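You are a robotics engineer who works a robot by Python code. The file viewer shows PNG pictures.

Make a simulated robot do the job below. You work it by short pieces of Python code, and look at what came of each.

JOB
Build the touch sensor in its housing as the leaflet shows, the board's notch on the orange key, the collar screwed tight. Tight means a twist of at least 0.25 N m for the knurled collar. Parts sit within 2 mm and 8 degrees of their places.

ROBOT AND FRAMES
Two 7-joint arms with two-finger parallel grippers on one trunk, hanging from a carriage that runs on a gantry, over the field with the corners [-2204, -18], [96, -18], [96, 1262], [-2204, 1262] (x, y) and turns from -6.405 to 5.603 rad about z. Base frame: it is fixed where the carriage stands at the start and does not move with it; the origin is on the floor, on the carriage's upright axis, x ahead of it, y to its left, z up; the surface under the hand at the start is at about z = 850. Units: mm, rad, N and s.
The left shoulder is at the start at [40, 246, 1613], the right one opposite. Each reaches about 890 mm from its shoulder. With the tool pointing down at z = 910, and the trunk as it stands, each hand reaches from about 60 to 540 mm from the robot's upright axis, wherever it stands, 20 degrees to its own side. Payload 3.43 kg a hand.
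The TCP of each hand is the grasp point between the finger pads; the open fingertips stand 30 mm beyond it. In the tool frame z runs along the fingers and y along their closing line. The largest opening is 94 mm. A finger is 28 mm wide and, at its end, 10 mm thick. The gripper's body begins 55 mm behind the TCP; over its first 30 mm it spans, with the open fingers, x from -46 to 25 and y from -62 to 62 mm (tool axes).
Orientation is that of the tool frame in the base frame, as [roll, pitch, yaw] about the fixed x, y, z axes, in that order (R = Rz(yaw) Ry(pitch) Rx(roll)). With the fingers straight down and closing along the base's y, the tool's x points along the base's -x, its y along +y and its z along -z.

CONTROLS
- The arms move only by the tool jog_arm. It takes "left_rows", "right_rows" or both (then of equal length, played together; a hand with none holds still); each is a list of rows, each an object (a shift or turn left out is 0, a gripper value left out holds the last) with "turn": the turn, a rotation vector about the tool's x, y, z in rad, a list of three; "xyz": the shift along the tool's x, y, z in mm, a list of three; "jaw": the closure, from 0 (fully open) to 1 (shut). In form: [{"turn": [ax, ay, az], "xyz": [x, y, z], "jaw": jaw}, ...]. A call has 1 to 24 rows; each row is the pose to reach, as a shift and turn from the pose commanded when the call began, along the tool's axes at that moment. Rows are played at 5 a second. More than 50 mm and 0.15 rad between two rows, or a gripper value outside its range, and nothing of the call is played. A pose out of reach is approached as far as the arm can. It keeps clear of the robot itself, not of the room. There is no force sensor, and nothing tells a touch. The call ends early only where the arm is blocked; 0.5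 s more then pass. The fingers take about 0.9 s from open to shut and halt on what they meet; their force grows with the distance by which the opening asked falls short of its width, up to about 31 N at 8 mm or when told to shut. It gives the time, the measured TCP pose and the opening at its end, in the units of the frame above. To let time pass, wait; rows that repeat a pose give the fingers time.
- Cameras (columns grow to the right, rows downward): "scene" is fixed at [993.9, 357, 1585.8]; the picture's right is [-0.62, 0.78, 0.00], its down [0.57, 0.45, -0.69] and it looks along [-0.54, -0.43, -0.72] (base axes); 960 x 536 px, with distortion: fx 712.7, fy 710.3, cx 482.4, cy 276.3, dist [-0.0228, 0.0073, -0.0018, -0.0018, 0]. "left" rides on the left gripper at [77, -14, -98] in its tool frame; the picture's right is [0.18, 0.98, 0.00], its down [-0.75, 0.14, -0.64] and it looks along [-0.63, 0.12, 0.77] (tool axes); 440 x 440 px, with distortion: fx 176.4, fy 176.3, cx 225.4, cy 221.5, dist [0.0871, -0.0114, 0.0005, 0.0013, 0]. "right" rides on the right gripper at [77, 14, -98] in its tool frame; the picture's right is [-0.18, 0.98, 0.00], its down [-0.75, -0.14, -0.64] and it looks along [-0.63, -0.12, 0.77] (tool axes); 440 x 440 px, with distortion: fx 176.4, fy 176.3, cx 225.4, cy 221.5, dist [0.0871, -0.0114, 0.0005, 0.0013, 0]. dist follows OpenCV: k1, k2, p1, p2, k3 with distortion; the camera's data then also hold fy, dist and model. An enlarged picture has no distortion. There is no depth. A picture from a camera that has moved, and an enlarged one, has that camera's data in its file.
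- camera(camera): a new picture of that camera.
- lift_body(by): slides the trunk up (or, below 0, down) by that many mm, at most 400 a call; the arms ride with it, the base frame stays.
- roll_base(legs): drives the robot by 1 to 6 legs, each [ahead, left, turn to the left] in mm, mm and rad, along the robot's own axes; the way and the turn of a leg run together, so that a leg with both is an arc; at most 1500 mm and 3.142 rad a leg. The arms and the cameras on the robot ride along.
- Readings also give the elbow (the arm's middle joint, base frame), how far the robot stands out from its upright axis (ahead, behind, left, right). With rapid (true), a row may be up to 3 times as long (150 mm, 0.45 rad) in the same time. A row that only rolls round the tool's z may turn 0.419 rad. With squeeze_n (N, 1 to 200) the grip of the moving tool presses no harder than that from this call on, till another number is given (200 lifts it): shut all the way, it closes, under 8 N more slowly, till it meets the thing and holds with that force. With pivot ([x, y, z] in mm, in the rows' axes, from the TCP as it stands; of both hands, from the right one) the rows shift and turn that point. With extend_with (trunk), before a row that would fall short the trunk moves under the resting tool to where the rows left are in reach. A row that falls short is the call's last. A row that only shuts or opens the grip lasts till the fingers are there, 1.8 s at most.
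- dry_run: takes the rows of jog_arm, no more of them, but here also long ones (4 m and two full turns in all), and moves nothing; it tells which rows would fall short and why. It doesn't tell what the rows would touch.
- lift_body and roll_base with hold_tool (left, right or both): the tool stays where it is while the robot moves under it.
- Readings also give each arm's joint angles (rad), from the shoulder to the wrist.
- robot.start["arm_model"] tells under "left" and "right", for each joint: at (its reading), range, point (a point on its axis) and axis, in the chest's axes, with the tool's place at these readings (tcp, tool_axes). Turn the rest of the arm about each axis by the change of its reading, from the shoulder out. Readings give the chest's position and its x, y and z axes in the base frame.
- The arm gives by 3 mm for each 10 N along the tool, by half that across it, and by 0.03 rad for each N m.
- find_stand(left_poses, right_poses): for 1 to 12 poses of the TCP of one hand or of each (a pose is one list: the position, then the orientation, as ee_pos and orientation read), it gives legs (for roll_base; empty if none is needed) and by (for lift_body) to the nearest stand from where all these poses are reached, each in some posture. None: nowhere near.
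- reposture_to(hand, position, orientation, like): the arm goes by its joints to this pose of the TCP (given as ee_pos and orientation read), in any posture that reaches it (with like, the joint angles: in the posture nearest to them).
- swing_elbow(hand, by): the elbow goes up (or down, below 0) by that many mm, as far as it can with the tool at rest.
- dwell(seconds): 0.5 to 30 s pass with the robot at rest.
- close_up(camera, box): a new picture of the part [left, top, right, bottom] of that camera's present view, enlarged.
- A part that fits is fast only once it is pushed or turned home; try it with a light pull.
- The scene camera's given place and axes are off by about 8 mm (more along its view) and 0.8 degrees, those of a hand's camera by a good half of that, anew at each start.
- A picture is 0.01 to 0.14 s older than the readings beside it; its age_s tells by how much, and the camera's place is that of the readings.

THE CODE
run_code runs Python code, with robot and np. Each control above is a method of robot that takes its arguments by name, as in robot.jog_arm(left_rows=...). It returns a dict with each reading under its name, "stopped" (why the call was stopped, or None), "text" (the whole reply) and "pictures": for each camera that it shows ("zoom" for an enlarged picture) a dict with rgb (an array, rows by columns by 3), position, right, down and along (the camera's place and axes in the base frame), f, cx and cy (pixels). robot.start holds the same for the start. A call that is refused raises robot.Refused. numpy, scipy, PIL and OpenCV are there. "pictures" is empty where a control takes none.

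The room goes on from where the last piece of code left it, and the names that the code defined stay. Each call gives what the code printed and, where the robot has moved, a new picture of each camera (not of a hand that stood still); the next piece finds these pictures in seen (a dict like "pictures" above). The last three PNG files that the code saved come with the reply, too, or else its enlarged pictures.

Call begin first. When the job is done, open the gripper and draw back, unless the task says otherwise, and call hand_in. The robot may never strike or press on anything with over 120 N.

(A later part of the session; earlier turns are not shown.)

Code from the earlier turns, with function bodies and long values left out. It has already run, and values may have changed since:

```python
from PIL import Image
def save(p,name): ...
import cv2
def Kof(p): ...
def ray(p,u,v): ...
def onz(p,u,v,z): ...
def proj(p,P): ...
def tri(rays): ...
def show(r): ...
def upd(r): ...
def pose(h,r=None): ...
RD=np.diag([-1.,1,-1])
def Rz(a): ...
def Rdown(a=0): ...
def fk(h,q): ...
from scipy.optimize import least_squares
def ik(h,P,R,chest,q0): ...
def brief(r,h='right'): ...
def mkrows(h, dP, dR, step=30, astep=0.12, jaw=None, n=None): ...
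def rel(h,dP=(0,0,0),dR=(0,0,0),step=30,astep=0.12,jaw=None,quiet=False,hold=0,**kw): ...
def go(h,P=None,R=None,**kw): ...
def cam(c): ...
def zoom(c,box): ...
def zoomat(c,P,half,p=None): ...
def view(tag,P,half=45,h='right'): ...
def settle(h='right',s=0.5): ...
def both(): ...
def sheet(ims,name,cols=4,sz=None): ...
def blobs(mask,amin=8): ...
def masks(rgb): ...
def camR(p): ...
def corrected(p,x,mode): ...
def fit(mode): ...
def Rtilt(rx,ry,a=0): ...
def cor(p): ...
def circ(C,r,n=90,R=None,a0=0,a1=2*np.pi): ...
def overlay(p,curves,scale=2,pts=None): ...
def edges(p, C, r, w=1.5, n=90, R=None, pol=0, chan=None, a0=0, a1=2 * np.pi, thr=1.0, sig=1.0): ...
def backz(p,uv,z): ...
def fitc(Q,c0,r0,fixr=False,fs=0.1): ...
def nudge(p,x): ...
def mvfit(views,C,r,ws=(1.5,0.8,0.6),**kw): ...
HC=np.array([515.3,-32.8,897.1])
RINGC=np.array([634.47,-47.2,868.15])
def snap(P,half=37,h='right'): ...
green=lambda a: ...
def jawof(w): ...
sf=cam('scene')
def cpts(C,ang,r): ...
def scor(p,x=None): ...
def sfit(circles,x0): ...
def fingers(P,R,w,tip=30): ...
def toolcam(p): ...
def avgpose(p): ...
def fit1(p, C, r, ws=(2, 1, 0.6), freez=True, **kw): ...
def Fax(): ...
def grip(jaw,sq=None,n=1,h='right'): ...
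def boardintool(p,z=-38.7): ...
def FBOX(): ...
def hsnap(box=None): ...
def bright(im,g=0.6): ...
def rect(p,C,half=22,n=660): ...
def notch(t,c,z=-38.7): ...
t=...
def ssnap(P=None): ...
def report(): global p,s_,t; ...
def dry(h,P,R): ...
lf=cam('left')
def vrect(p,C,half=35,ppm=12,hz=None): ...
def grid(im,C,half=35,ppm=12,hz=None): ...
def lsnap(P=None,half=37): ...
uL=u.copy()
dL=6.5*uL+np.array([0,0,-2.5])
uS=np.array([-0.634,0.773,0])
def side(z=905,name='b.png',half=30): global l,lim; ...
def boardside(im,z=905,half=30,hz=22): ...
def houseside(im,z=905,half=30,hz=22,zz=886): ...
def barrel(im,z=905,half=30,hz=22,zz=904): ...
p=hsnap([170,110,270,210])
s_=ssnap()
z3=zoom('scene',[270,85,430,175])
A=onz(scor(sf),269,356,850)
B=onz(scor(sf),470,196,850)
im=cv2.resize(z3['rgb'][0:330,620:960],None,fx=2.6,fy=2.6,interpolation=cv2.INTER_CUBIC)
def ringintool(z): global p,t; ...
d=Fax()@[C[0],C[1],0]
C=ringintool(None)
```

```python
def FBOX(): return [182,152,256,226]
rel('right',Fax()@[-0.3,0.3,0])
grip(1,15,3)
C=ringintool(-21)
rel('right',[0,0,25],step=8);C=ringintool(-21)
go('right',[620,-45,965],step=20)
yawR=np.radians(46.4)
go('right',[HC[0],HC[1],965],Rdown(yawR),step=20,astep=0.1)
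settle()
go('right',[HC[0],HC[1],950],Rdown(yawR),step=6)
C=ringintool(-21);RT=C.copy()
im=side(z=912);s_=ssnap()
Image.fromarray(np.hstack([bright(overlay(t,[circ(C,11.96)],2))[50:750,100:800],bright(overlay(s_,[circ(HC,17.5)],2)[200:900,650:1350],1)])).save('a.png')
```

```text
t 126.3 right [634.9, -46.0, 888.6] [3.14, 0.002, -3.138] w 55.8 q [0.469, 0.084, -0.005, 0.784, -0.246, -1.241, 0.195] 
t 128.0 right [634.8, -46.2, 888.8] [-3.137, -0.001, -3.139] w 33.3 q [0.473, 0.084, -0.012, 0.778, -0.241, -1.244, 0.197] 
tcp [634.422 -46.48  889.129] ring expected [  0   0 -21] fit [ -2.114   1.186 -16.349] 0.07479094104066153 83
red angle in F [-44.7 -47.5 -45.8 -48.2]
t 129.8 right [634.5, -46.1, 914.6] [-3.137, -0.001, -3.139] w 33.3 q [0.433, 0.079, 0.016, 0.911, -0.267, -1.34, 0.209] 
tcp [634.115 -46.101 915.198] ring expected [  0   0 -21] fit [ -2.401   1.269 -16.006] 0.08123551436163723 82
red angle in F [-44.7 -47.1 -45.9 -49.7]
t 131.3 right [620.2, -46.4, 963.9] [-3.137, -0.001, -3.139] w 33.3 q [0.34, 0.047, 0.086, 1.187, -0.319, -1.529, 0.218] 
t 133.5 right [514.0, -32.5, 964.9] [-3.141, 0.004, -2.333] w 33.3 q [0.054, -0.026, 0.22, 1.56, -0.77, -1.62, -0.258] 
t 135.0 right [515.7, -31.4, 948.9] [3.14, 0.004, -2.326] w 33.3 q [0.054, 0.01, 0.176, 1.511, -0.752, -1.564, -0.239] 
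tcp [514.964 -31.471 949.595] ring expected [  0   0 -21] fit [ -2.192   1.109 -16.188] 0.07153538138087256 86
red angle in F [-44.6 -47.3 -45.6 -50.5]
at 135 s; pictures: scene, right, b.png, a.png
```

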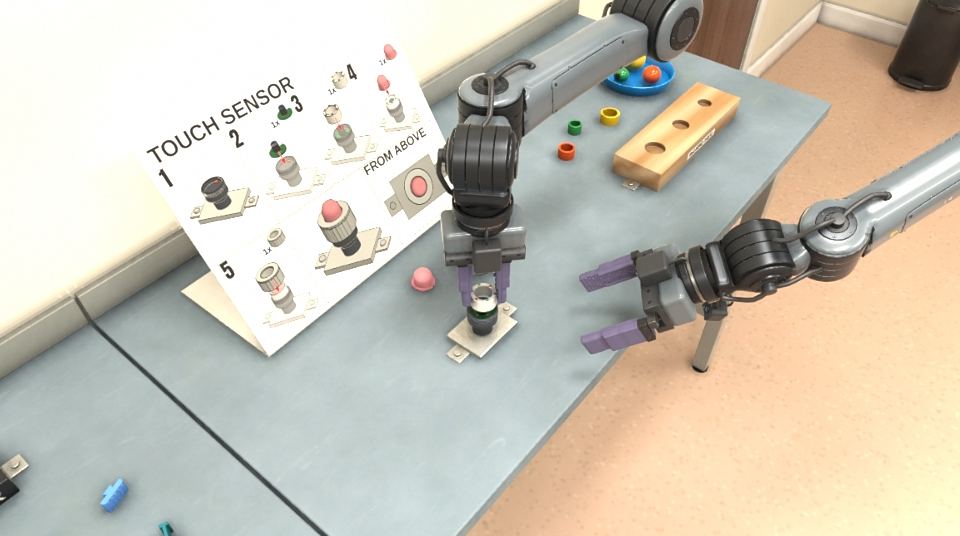

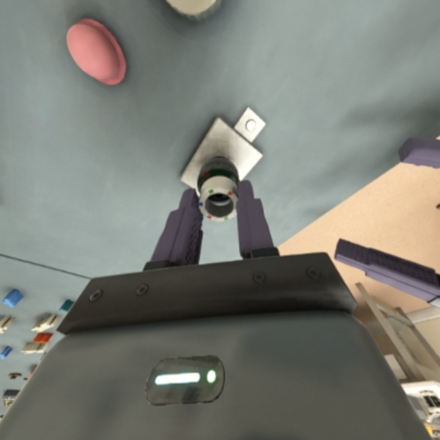

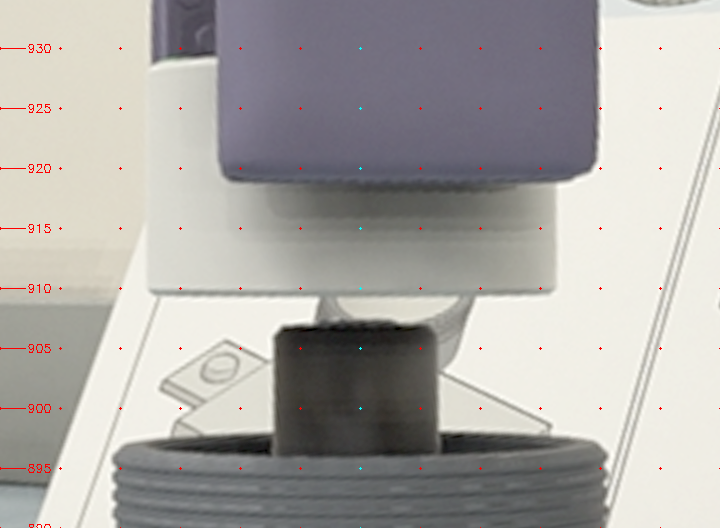

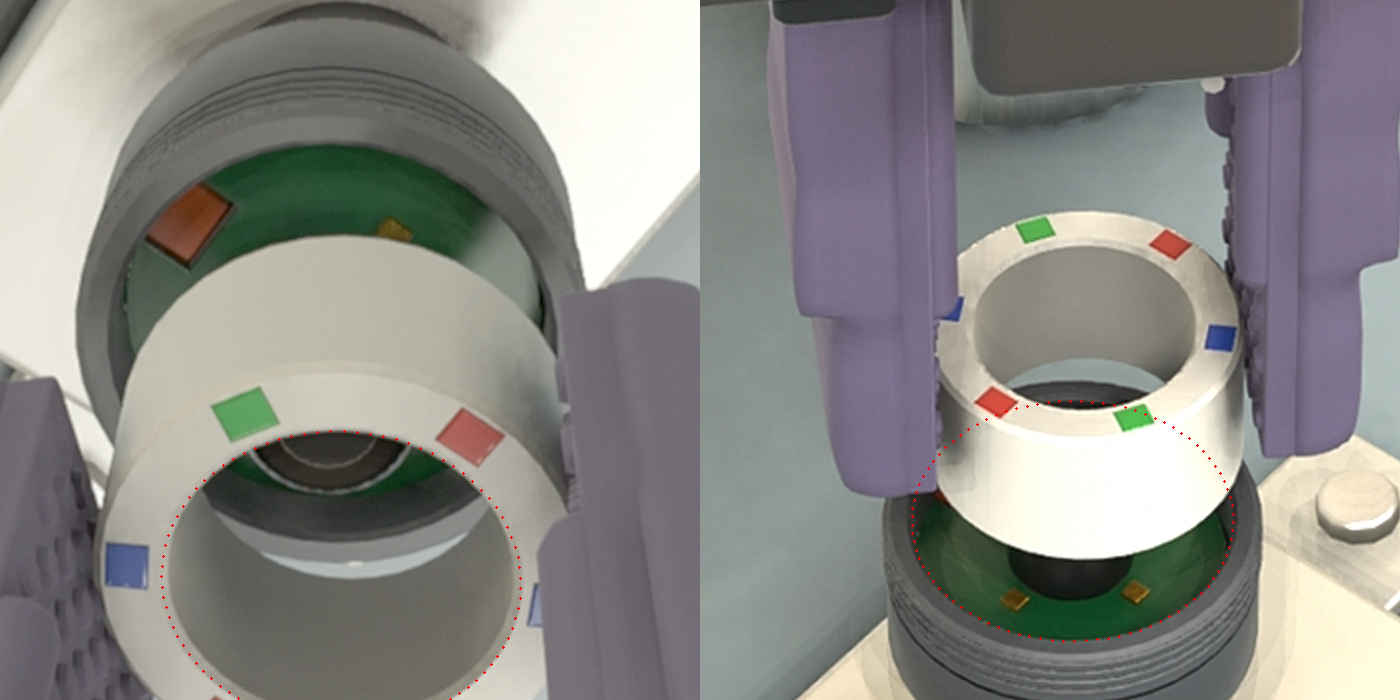

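```python
def ringmeas(zb,z=905):
    global s_,im
    settle();im=side(z=z);s_=ssnap()
    C=np.array([HC[0],HC[1],zb])
    for w in (3,1.2):
        e=edges(s_,C,17,w,n=60,pol=-1,a0=-0.7,a1=2.05,thr=3);c=fitc(backz(s_,e,zb),C,17,fixr=True);C[:2]=c[0][:2]
    dd=C[:2]-HC[:2];print('scene: uS',round(dd@uS[:2],2),'along',round(dd@[0.773,0.634],2),c[1:])
    Image.fromarray(overlay(s_,[circ(HC,17.5),circ(C,17)],2)[250:950,650:1350]).save('a.png')
ringmeas(909.6,912)
rel('right',-1.9*uS+0.7*uL+[0,0,-10.5],step=2,hold=2)
ringmeas(899.1)
```

```text
scene: uS 1.32 along -0.17 (np.float64(0.024050293940325318), np.float64(0.9333333333333333))
t 137.6 right [515.5, -33.5, 940.0] [3.14, 0.004, -2.326] w 33.3 q [0.056, 0.033, 0.154, 1.48, -0.738, -1.531, -0.232] 
scene: uS -0.46 along -1.6 (np.float64(0.02736606913643591), np.float64(0.95))
at 138 s; pictures: scene, right, b.png, a.png
```

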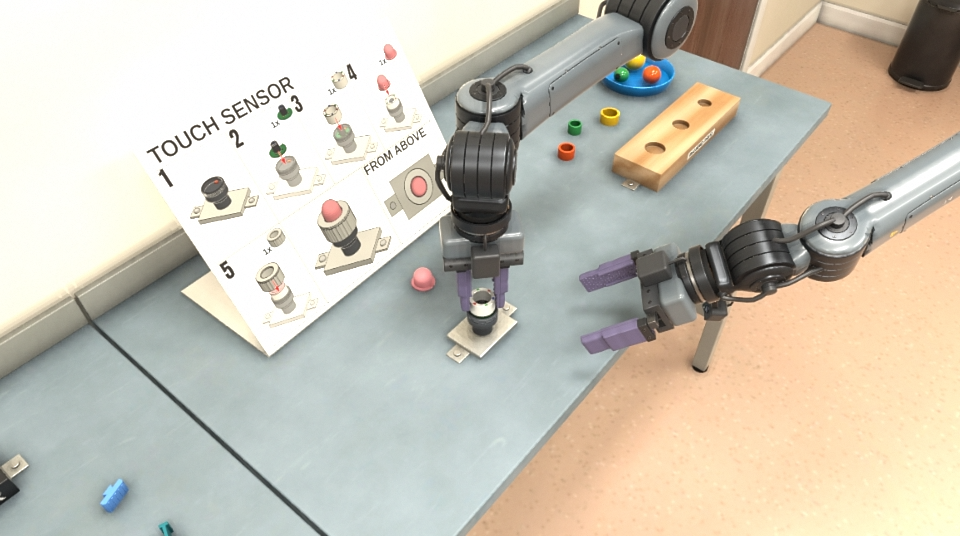

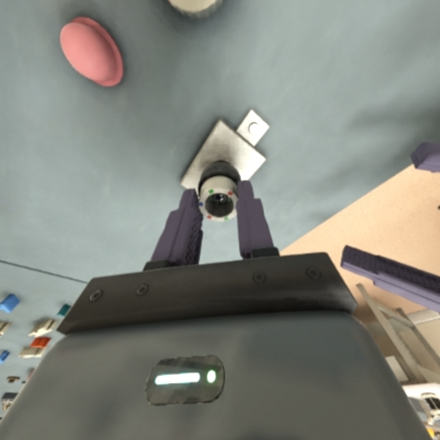

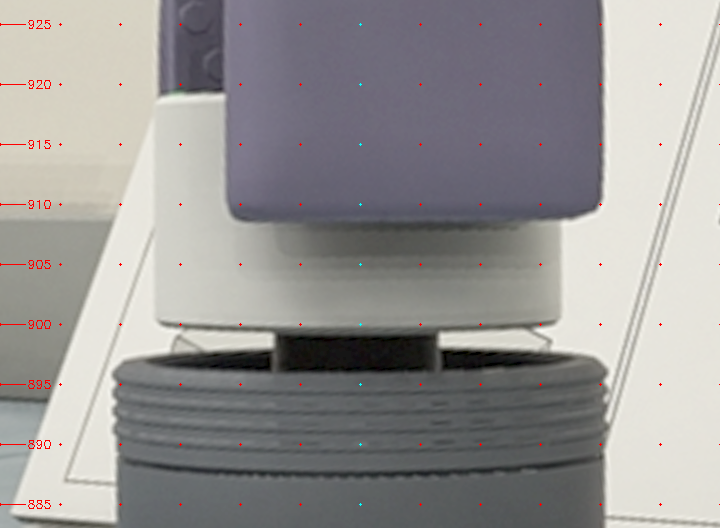

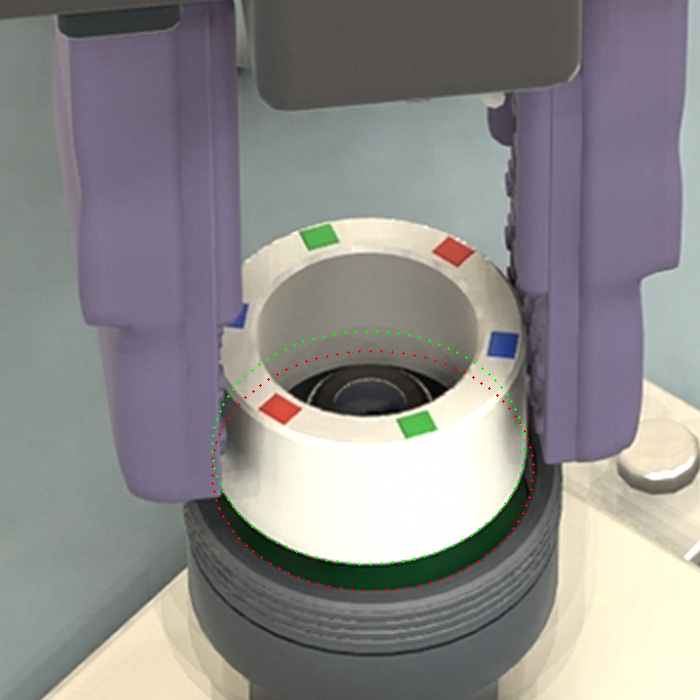

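```python
rel('right',0.3*uS+0.1*uL+[0,0,-2.2],step=0.5,hold=2)
ringmeas(897.7)
```

```text
t 139.6 right [515.3, -33.6, 937.7] [3.14, 0.004, -2.326] w 33.3 q [0.056, 0.038, 0.147, 1.475, -0.735, -1.522, -0.23] 
scene: uS 0.54 along -1.06 (np.float64(0.033890483466581856), np.float64(0.9491525423728814))
at 140 s; pictures: scene, b.png, a.png
```

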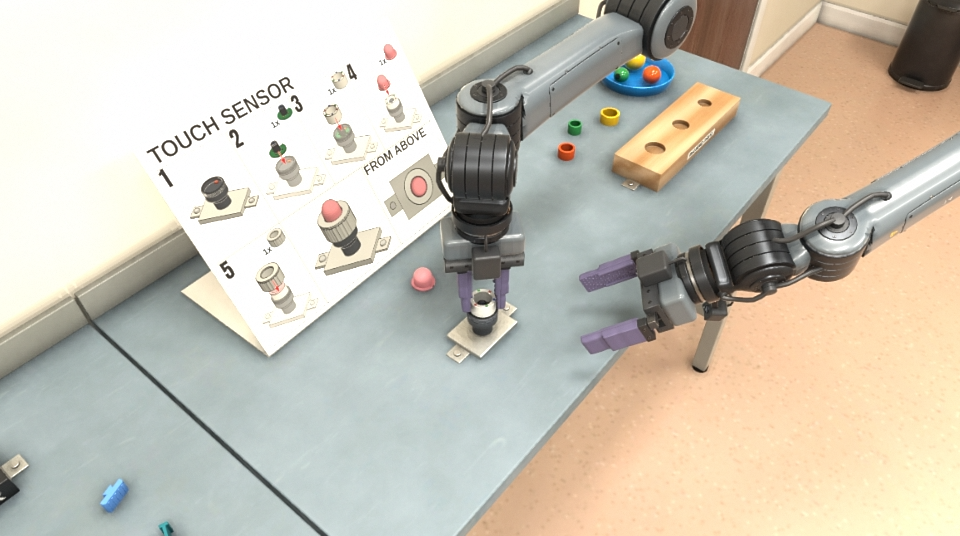

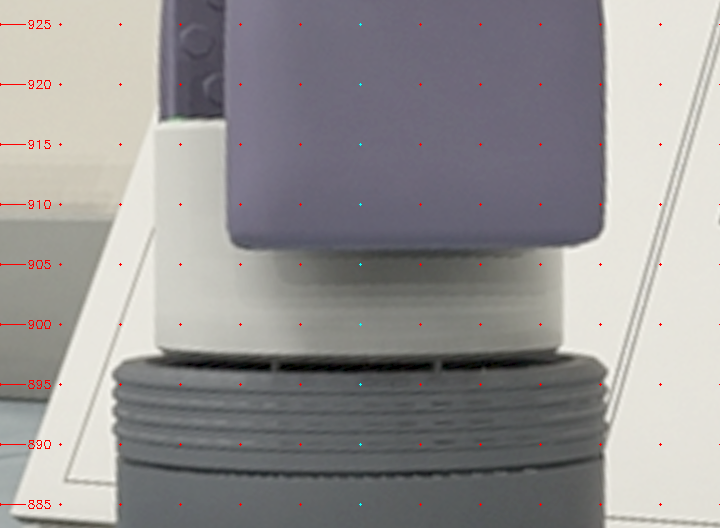

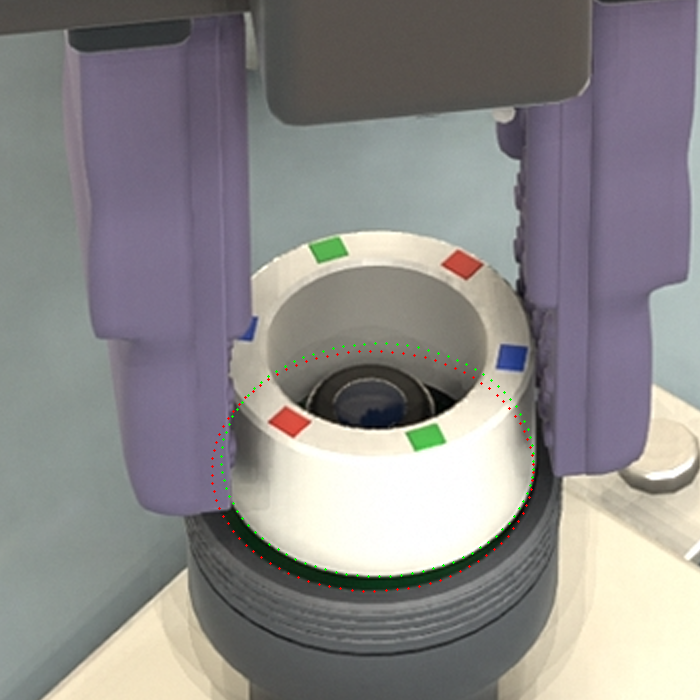

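```python
rel('right',-0.3*uS,hold=2)
ringmeas(897.7)
rel('right',[0,0,-2],step=0.4,hold=2)
ringmeas(897.1)
```

```text
t 140.8 right [515.3, -33.5, 937.8] [3.14, 0.004, -2.326] w 33.3 q [0.056, 0.038, 0.147, 1.475, -0.735, -1.522, -0.23] 
scene: uS 0.54 along -1.04 (np.float64(0.03503251299696686), np.float64(0.9491525423728814))
t 142.8 right [515.7, -34.9, 935.8] [3.14, 0.004, -2.326] w 33.3 q [0.056, 0.042, 0.145, 1.47, -0.733, -1.515, -0.23] 
scene: uS -0.34 along -0.62 (np.float64(0.02450223560848208), np.float64(0.9655172413793104))
at 143 s; pictures: scene, b.png, a.png
```

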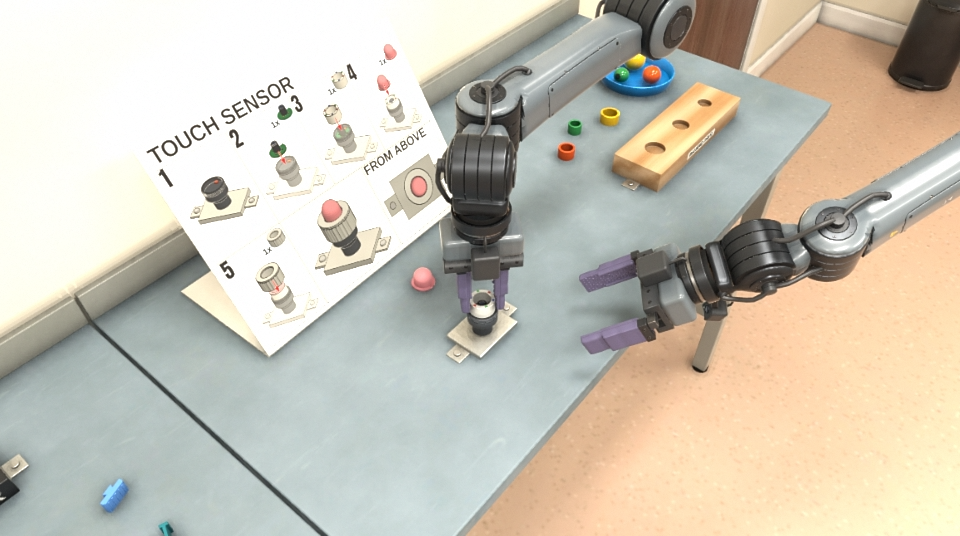

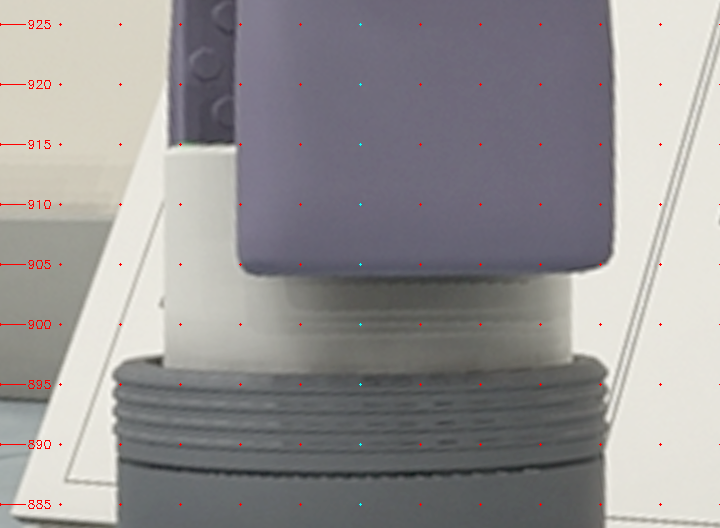

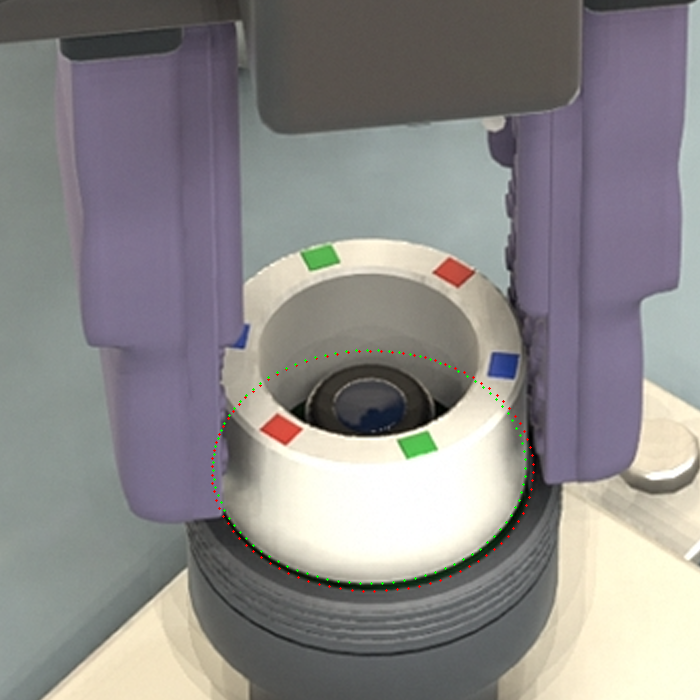

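```python
rel('right',-0.2*uL+[0,0,-4.6],step=0.6,hold=2);settle();i1=side()
rel('right',[0,0,-1.6],step=0.5,hold=2);settle();i2=side()
C=np.array([HC[0],HC[1],905]);sheet([grid(bright(i),C,30,12,22) for i in(i1,i2)],'b.png',2)
```

```text
t 145.4 right [515.5, -32.5, 931.6] [3.14, 0.004, -2.326] w 33.3 q [0.058, 0.052, 0.129, 1.454, -0.724, -1.499, -0.225] 
t 147.2 right [515.6, -32.7, 931.1] [3.142, 0.002, -2.326] w 33.3 q [0.058, 0.056, 0.126, 1.452, -0.723, -1.496, -0.223]
at 148 s; pictures: scene, right, b.png
```

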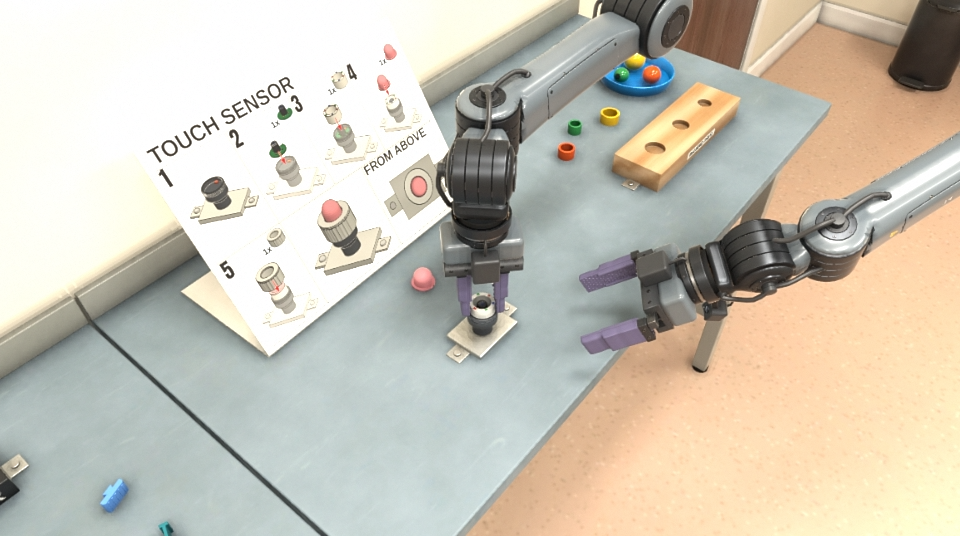

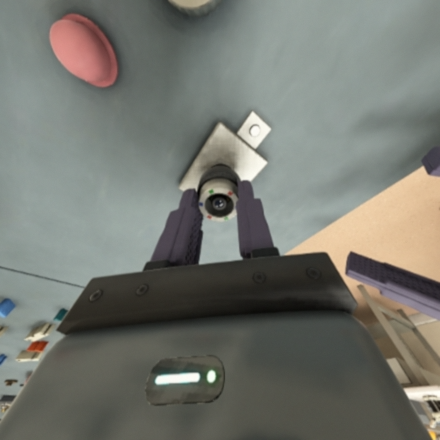

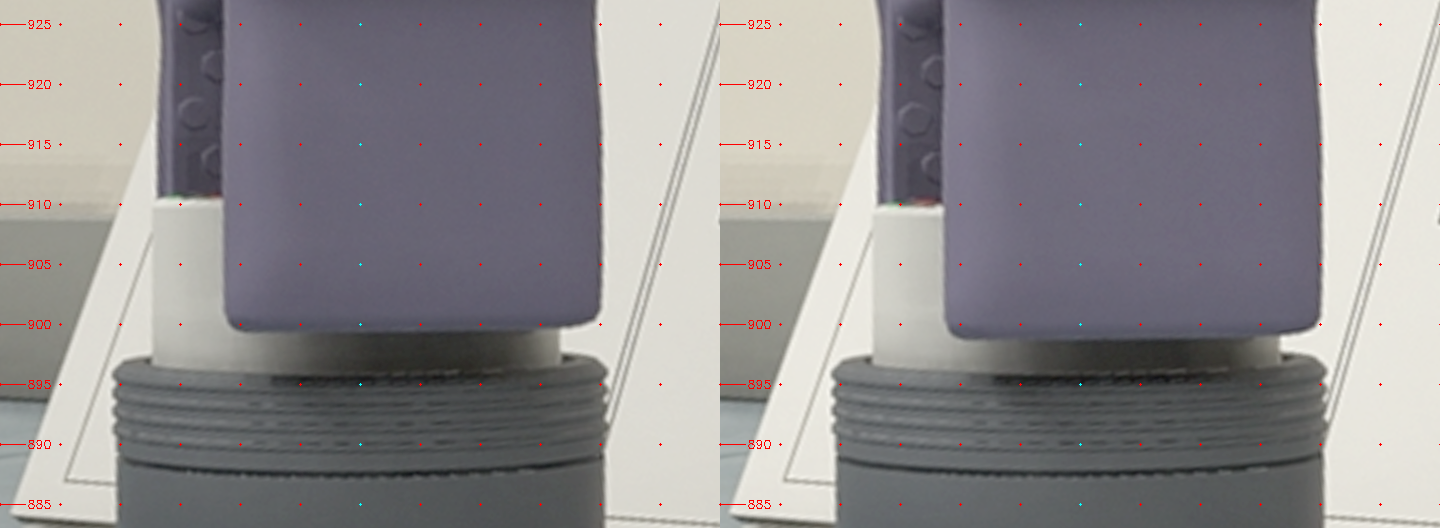

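```python
rel('right',[0,0,-1.2],step=0.5,hold=2);settle();i1=side()
rel('right',[0,0,1.8],step=1,hold=1)
grip(jawof(56),n=3)
rel('right',[0,0,50],step=10)
settle();i2=side();s_=ssnap()
sheet([grid(bright(i),C,30,12,22) for i in(i1,i2)],'b.png',2)
Image.fromarray(overlay(s_,[circ([HC[0],HC[1],909.8],17)],2)[250:950,650:1350]).save('a.png')
```

```text
t 148.8 right [515.8, -32.9, 931.1] [3.142, 0.002, -2.326] w 33.3 q [0.068, 0.065, 0.127, 1.44, -0.789, -1.491, -0.161] 
t 150.0 right [514.8, -33.5, 930.8] [3.142, 0.002, -2.326] w 33.3 q [0.066, 0.065, 0.126, 1.442, -0.787, -1.491, -0.159] 
t 151.4 right [515.8, -33.1, 930.3] [-3.14, 0.003, -2.326] w 56.4 q [0.066, 0.068, 0.122, 1.438, -0.785, -1.487, -0.159] 
t 152.9 right [515.1, -34.0, 978.6] [-3.14, 0.003, -2.326] w 56.4 q [0.07, -0.063, 0.271, 1.59, -0.859, -1.674, -0.225]
at 153 s; pictures: scene, right, b.png, a.png
```

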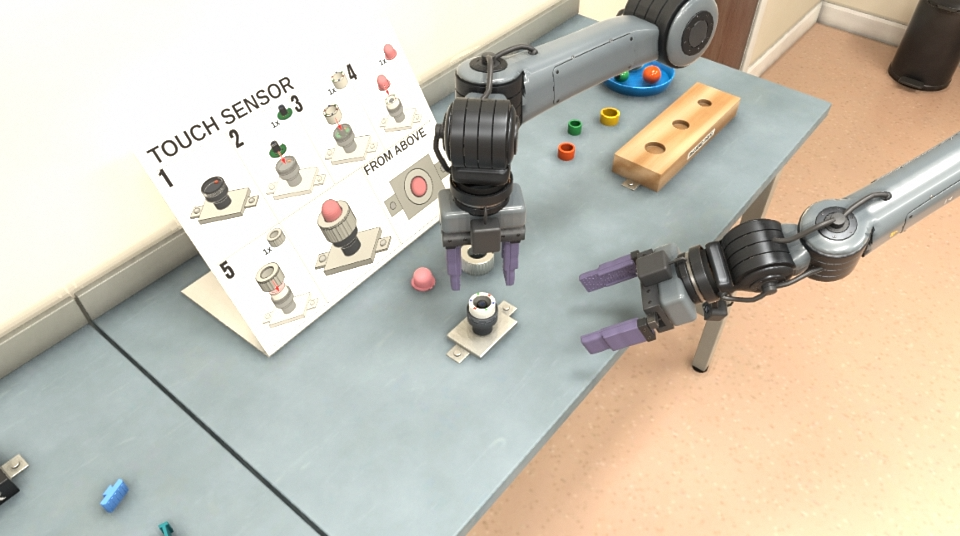

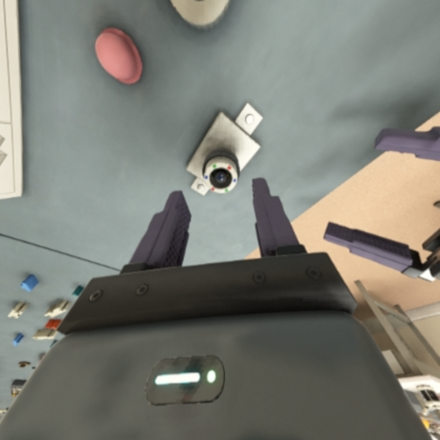

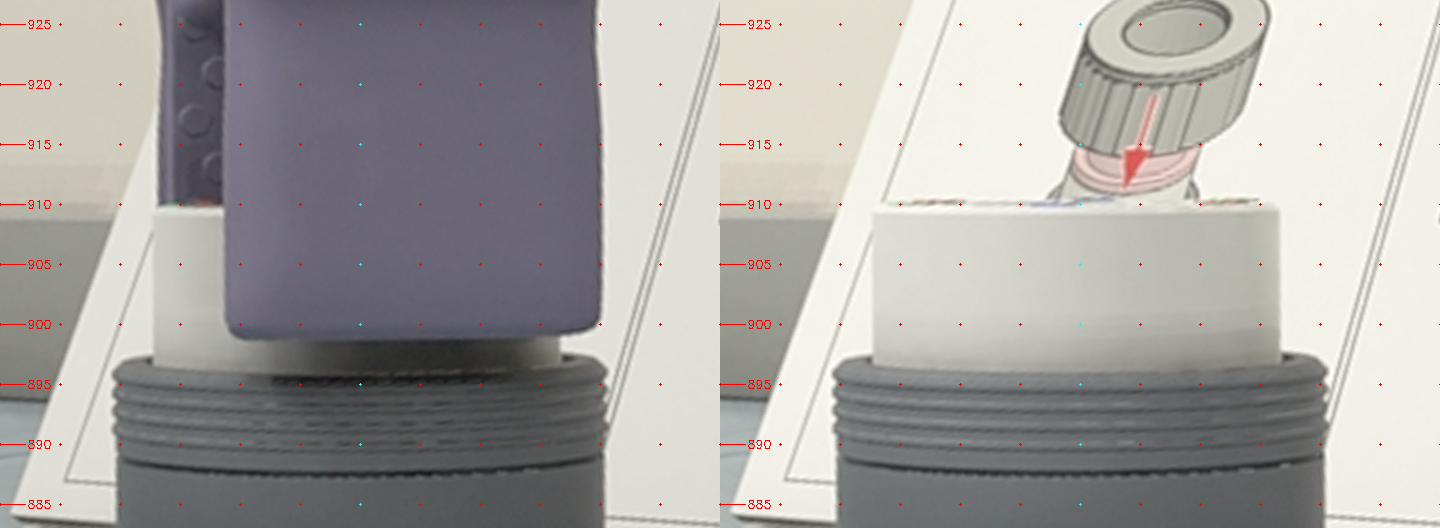

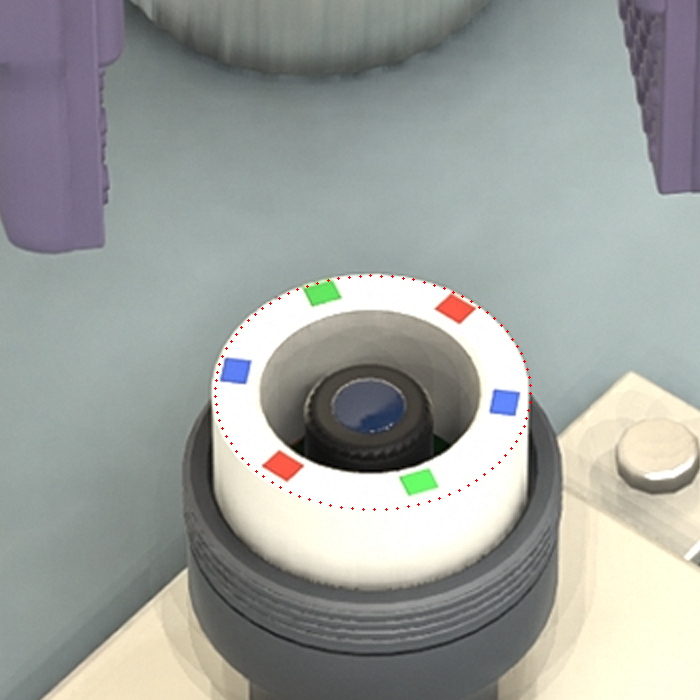

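```python
D0=onz(scor(sf),423,282,852);C0=onz(scor(sf),477,251,872);print(D0,C0)
DV=[];KV=[]
go('right',[520,-90,985],Rdown(0),step=20)
sD=ssnap(D0+[0,0,10]);sK=ssnap(C0)
DV.append(snap(D0+[0,0,8],45));KV.append(snap(C0,80))
go('right',[D0[0],D0[1]+5,945],Rdown(0),step=20)
DV.append(snap(D0+[0,0,8],37))
go('right',[D0[0]-20,D0[1]+20,945],Rdown(-0.9),step=20)
DV.append(snap(D0+[0,0,8],45));KV.append(snap(C0,70))
sheet(DV+KV,'a.png',3)
Image.fromarray(np.hstack([sD['rgb'][:,240:720],sK['rgb'][:,240:720]])).save('b.png')
```

```text
[ 498.382 -156.846  852.   ] [ 415.141 -124.576  872.   ]
t 155.1 right [519.0, -88.9, 985.9] [-3.139, 0.001, 3.134] w 56.4 q [0.065, -0.033, 0.321, 1.614, -0.51, -1.679, 0.195] 
t 157.4 right [499.9, -152.6, 945.3] [3.135, -0.006, 3.139] w 56.4 q [0.056, 0.028, 0.449, 1.492, -0.539, -1.562, 0.093] 
t 159.9 right [478.2, -135.3, 942.8] [-3.137, 0.0, 2.25] w 56.4 q [-0.045, -0.01, 0.337, 1.606, -0.094, -1.562, 0.648]
at 161 s; pictures: scene, right, a.png, b.png
```

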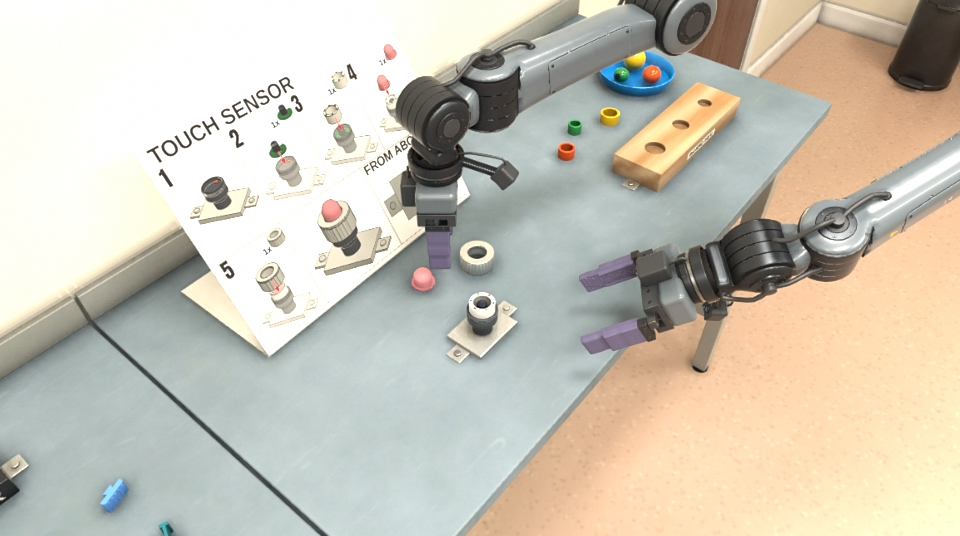

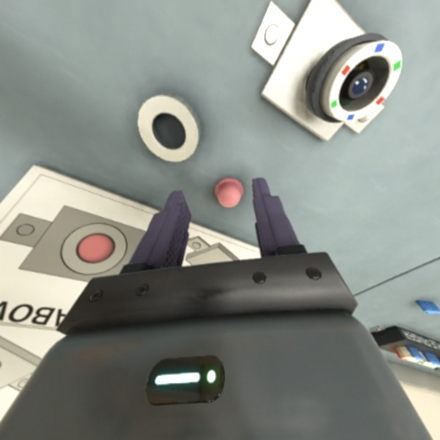

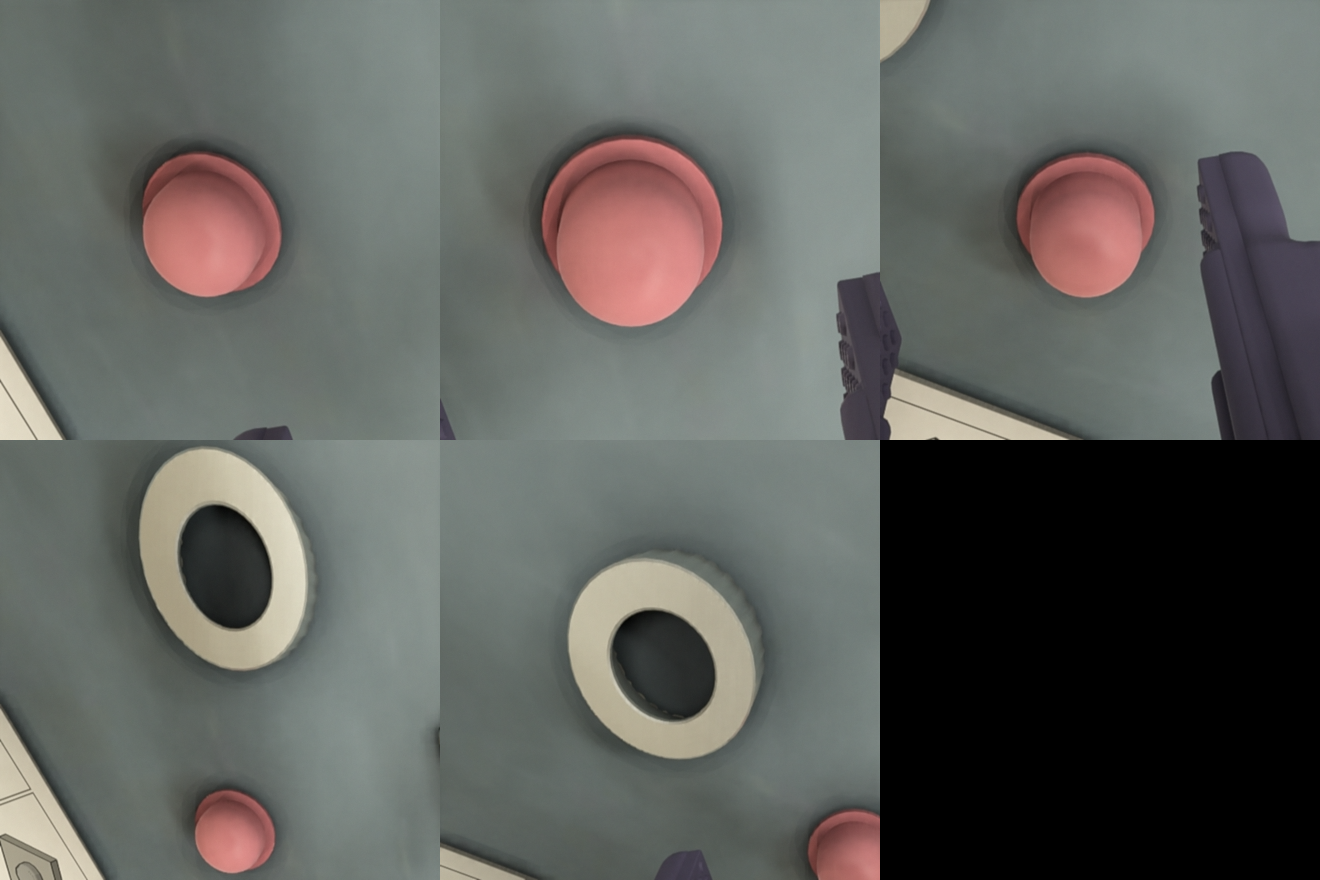

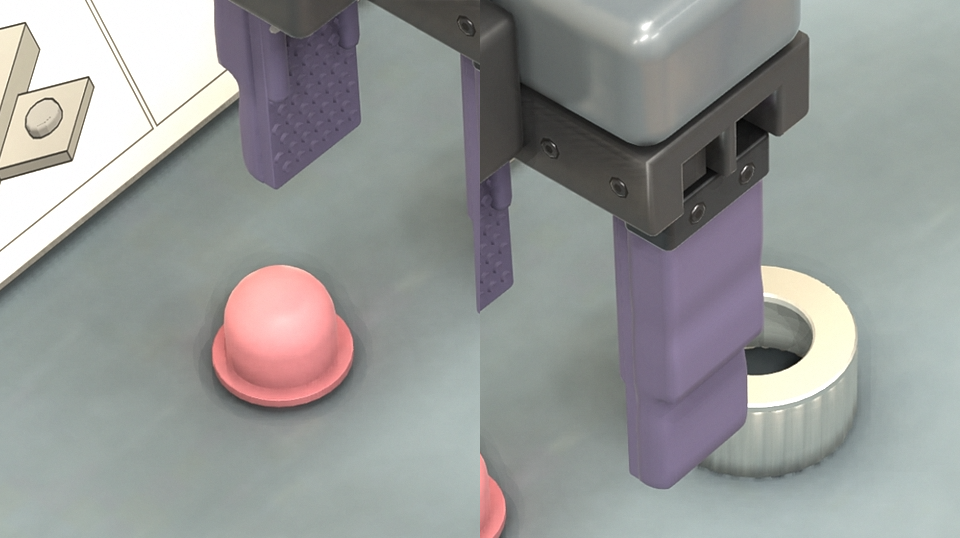

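```python
pink=lambda a:(a[...,0]-(a[...,1]+a[...,2])/2)/(a.mean(2)+15)*100
# dome: flange bottom edge facing each camera
def facing(p,C): d=np.array(p['position'])-C;return np.arctan2(d[1],d[0])
sD=ssnap(D0+[0,0,10]);sK=ssnap(C0)
vs=DV+[sD];C=np.array([498.5,-157,849.3]);r_=17
for w in(3,1.5,1):
    E=[edges(p,C,r_,w,n=50,pol=-1,chan=pink,a0=facing(p,C)-1.3,a1=facing(p,C)+1.3) for p in vs]
    f=lambda x:np.concatenate([np.linalg.norm(backz(p,e,x[2])[:,:2]-x[:2],axis=1)-x[3] for p,e in zip(vs,E)])
    s=least_squares(f,np.r_[C,r_],loss='cauchy',f_scale=0.2);C,r_=s.x[:3],s.x[3]
print('dome flange',C,r_,np.median(np.abs(s.fun)));DC=C.copy();DR=r_
KC,kr=mvfit(KV+[sK],C0,24,ws=(4,2,1),pol=-1);KI,ki=mvfit(KV+[sK],KC,13.5,ws=(3,2,1),pol=1)
ld=zoomat('left',DC+[0,0,10],37,lf);ld['position']=ld['position']+dL
lk=zoomat('left',KC-[0,0,10],37,lf);lk['position']=lk['position']+dL
a=grid(bright(vrect(ld,DC+[0,0,12],30,12,22)[0]),DC+[0,0,12],30,12,22);b=grid(bright(vrect(lk,KC-[0,0,10],30,12,22)[0]),KC-[0,0,10],30,12,22)
sheet([a,b],'b.png',2)
Image.fromarray(np.hstack([overlay(sD,[circ(DC,DR),circ(DC+[0,0,2.5],DR),circ(DC+[0,0,2.5],13)],2)[300:950,700:1400],overlay(sK,[circ(KC,kr),circ(KI,ki),circ([KC[0],KC[1],849.3],kr)],2)[300:950,700:1400]])).save('a.png')
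```

```text
dome flange [ 499.33  -155.844  851.823] 16.81074853089797 0.1273006317583416
C [ 419.292 -121.297  874.744] r 24.9 med 0.115 221
C [ 419.444 -120.953  875.139] r 14.0 med 0.066 239
at 161 s; pictures: b.png, a.png
```

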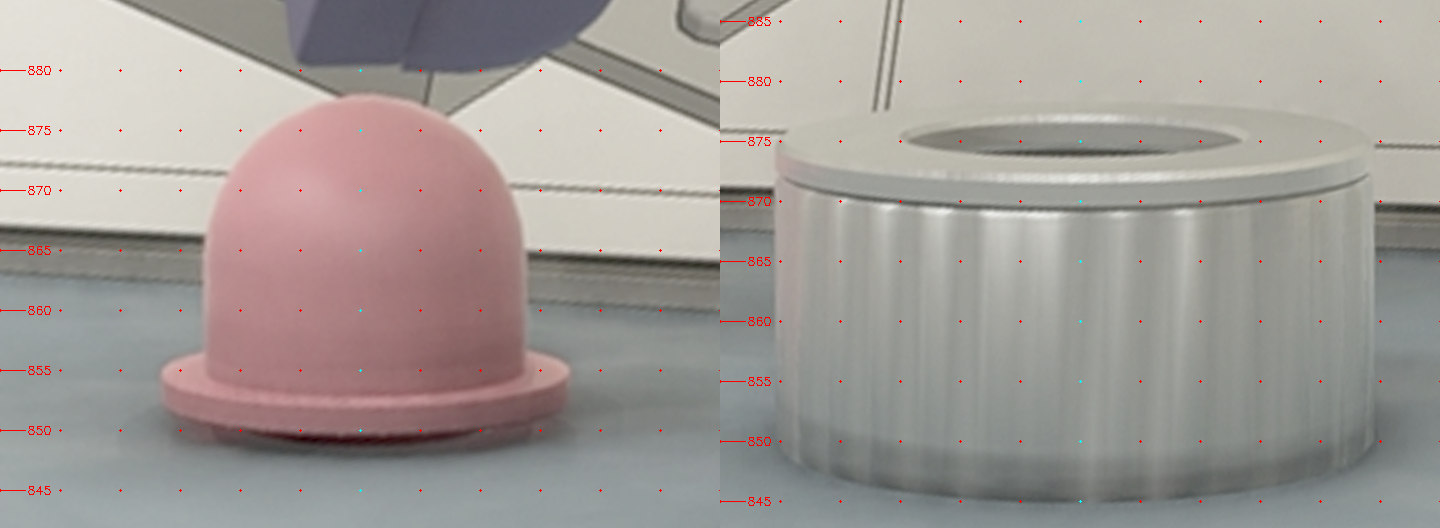

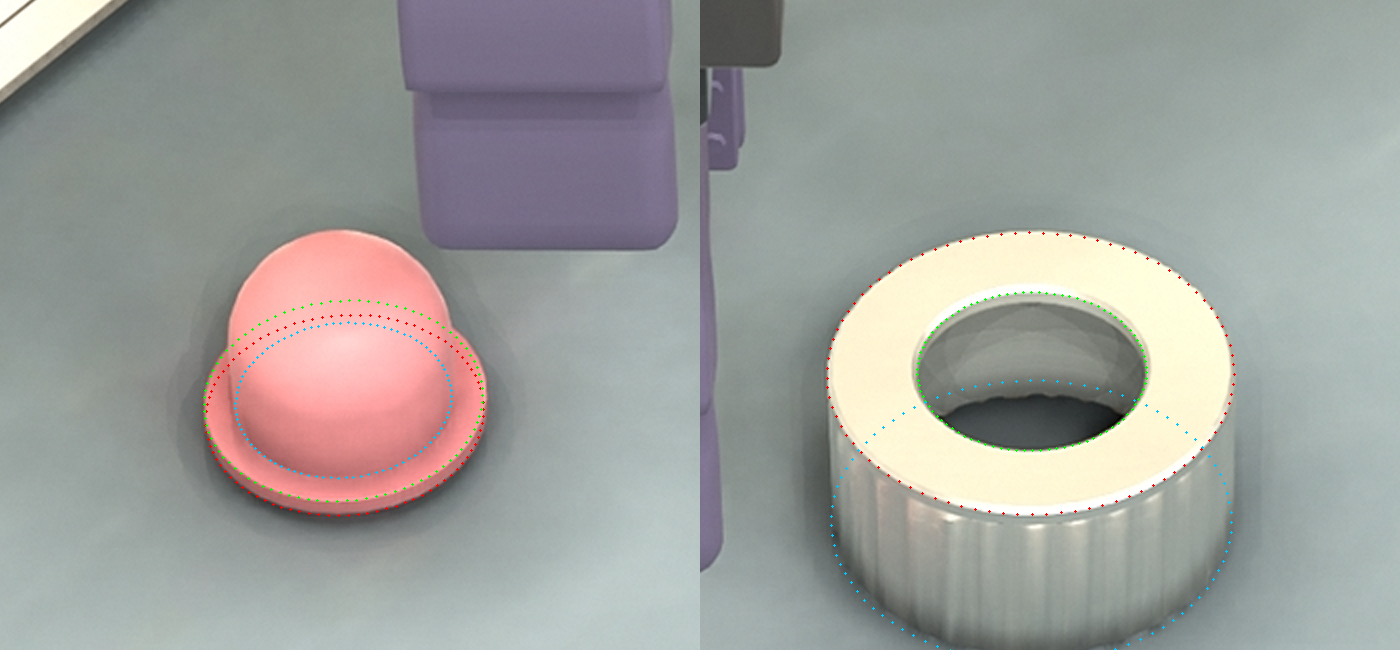

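```python
go('right',[DC[0],DC[1],935],Rdown(0),step=15,jaw=jawof(48))
def domeintool(z):
    global p,t
    p=hsnap();P,R=avgpose(p);F=R@RD;t=toolcam(p);ex=F.T@(DC-P)
    if z is not None: ex=np.array([0,0,z])
    C=ex.copy()
    for w in(3,1.2):
        e=edges(t,C,16.9,w,n=60,pol=-1,chan=pink,a0=np.pi-1.25,a1=np.pi+1.0);c=fitc(backz(t,e,C[2]),C,16.9,fixr=True);C[:2]=c[0][:2]
    print('tcp',P,'expected',ex,'fit',C,c[1:]);return C
settle();go('right',[DC[0],DC[1],912],Rdown(0),step=10)
C=domeintool(None);d=Fax()@[C[0],C[1],0]
rel('right',[d[0],d[1],C[2]+34.5],step=5,hold=1)
C=domeintool(None)
Image.fromarray(overlay(t,[circ(C,16.9)],2)).save('a.png')
ld=lsnap(DC+[0,0,10]);Image.fromarray(grid(bright(vrect(ld,DC+[0,0,12],30,12,22)[0]),DC+[0,0,12],30,12,22)).save('b.png')
```

```text
t 162.9 right [498.1, -157.9, 936.2] [3.14, -0.005, 3.14] w 48.3 q [0.047, 0.045, 0.433, 1.468, -0.513, -1.529, 0.079] 
t 164.4 right [501.1, -156.1, 911.9] [-3.14, 0.006, -3.136] w 48.3 q [0.042, 0.082, 0.382, 1.391, -0.485, -1.44, 0.091] 
tcp [ 499.388 -156.179  912.187] expected [ -0.545   0.463 -60.361] fit [ -0.562   0.114 -60.361] (np.float64(0.053263287550164407), np.float64(1.0))
t 166.3 right [499.7, -155.1, 886.0] [3.141, 0.007, -3.137] w 48.3 q [0.051, 0.113, 0.333, 1.3, -0.45, -1.358, 0.096] 
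tcp [ 499.584 -155.055  887.305] expected [ -0.531  -0.71  -35.481] fit [  0.189  -0.387 -35.481] (np.float64(0.08473171481702124), np.float64(0.9666666666666667))
at 167 s; pictures: scene, right, a.png, b.png
```

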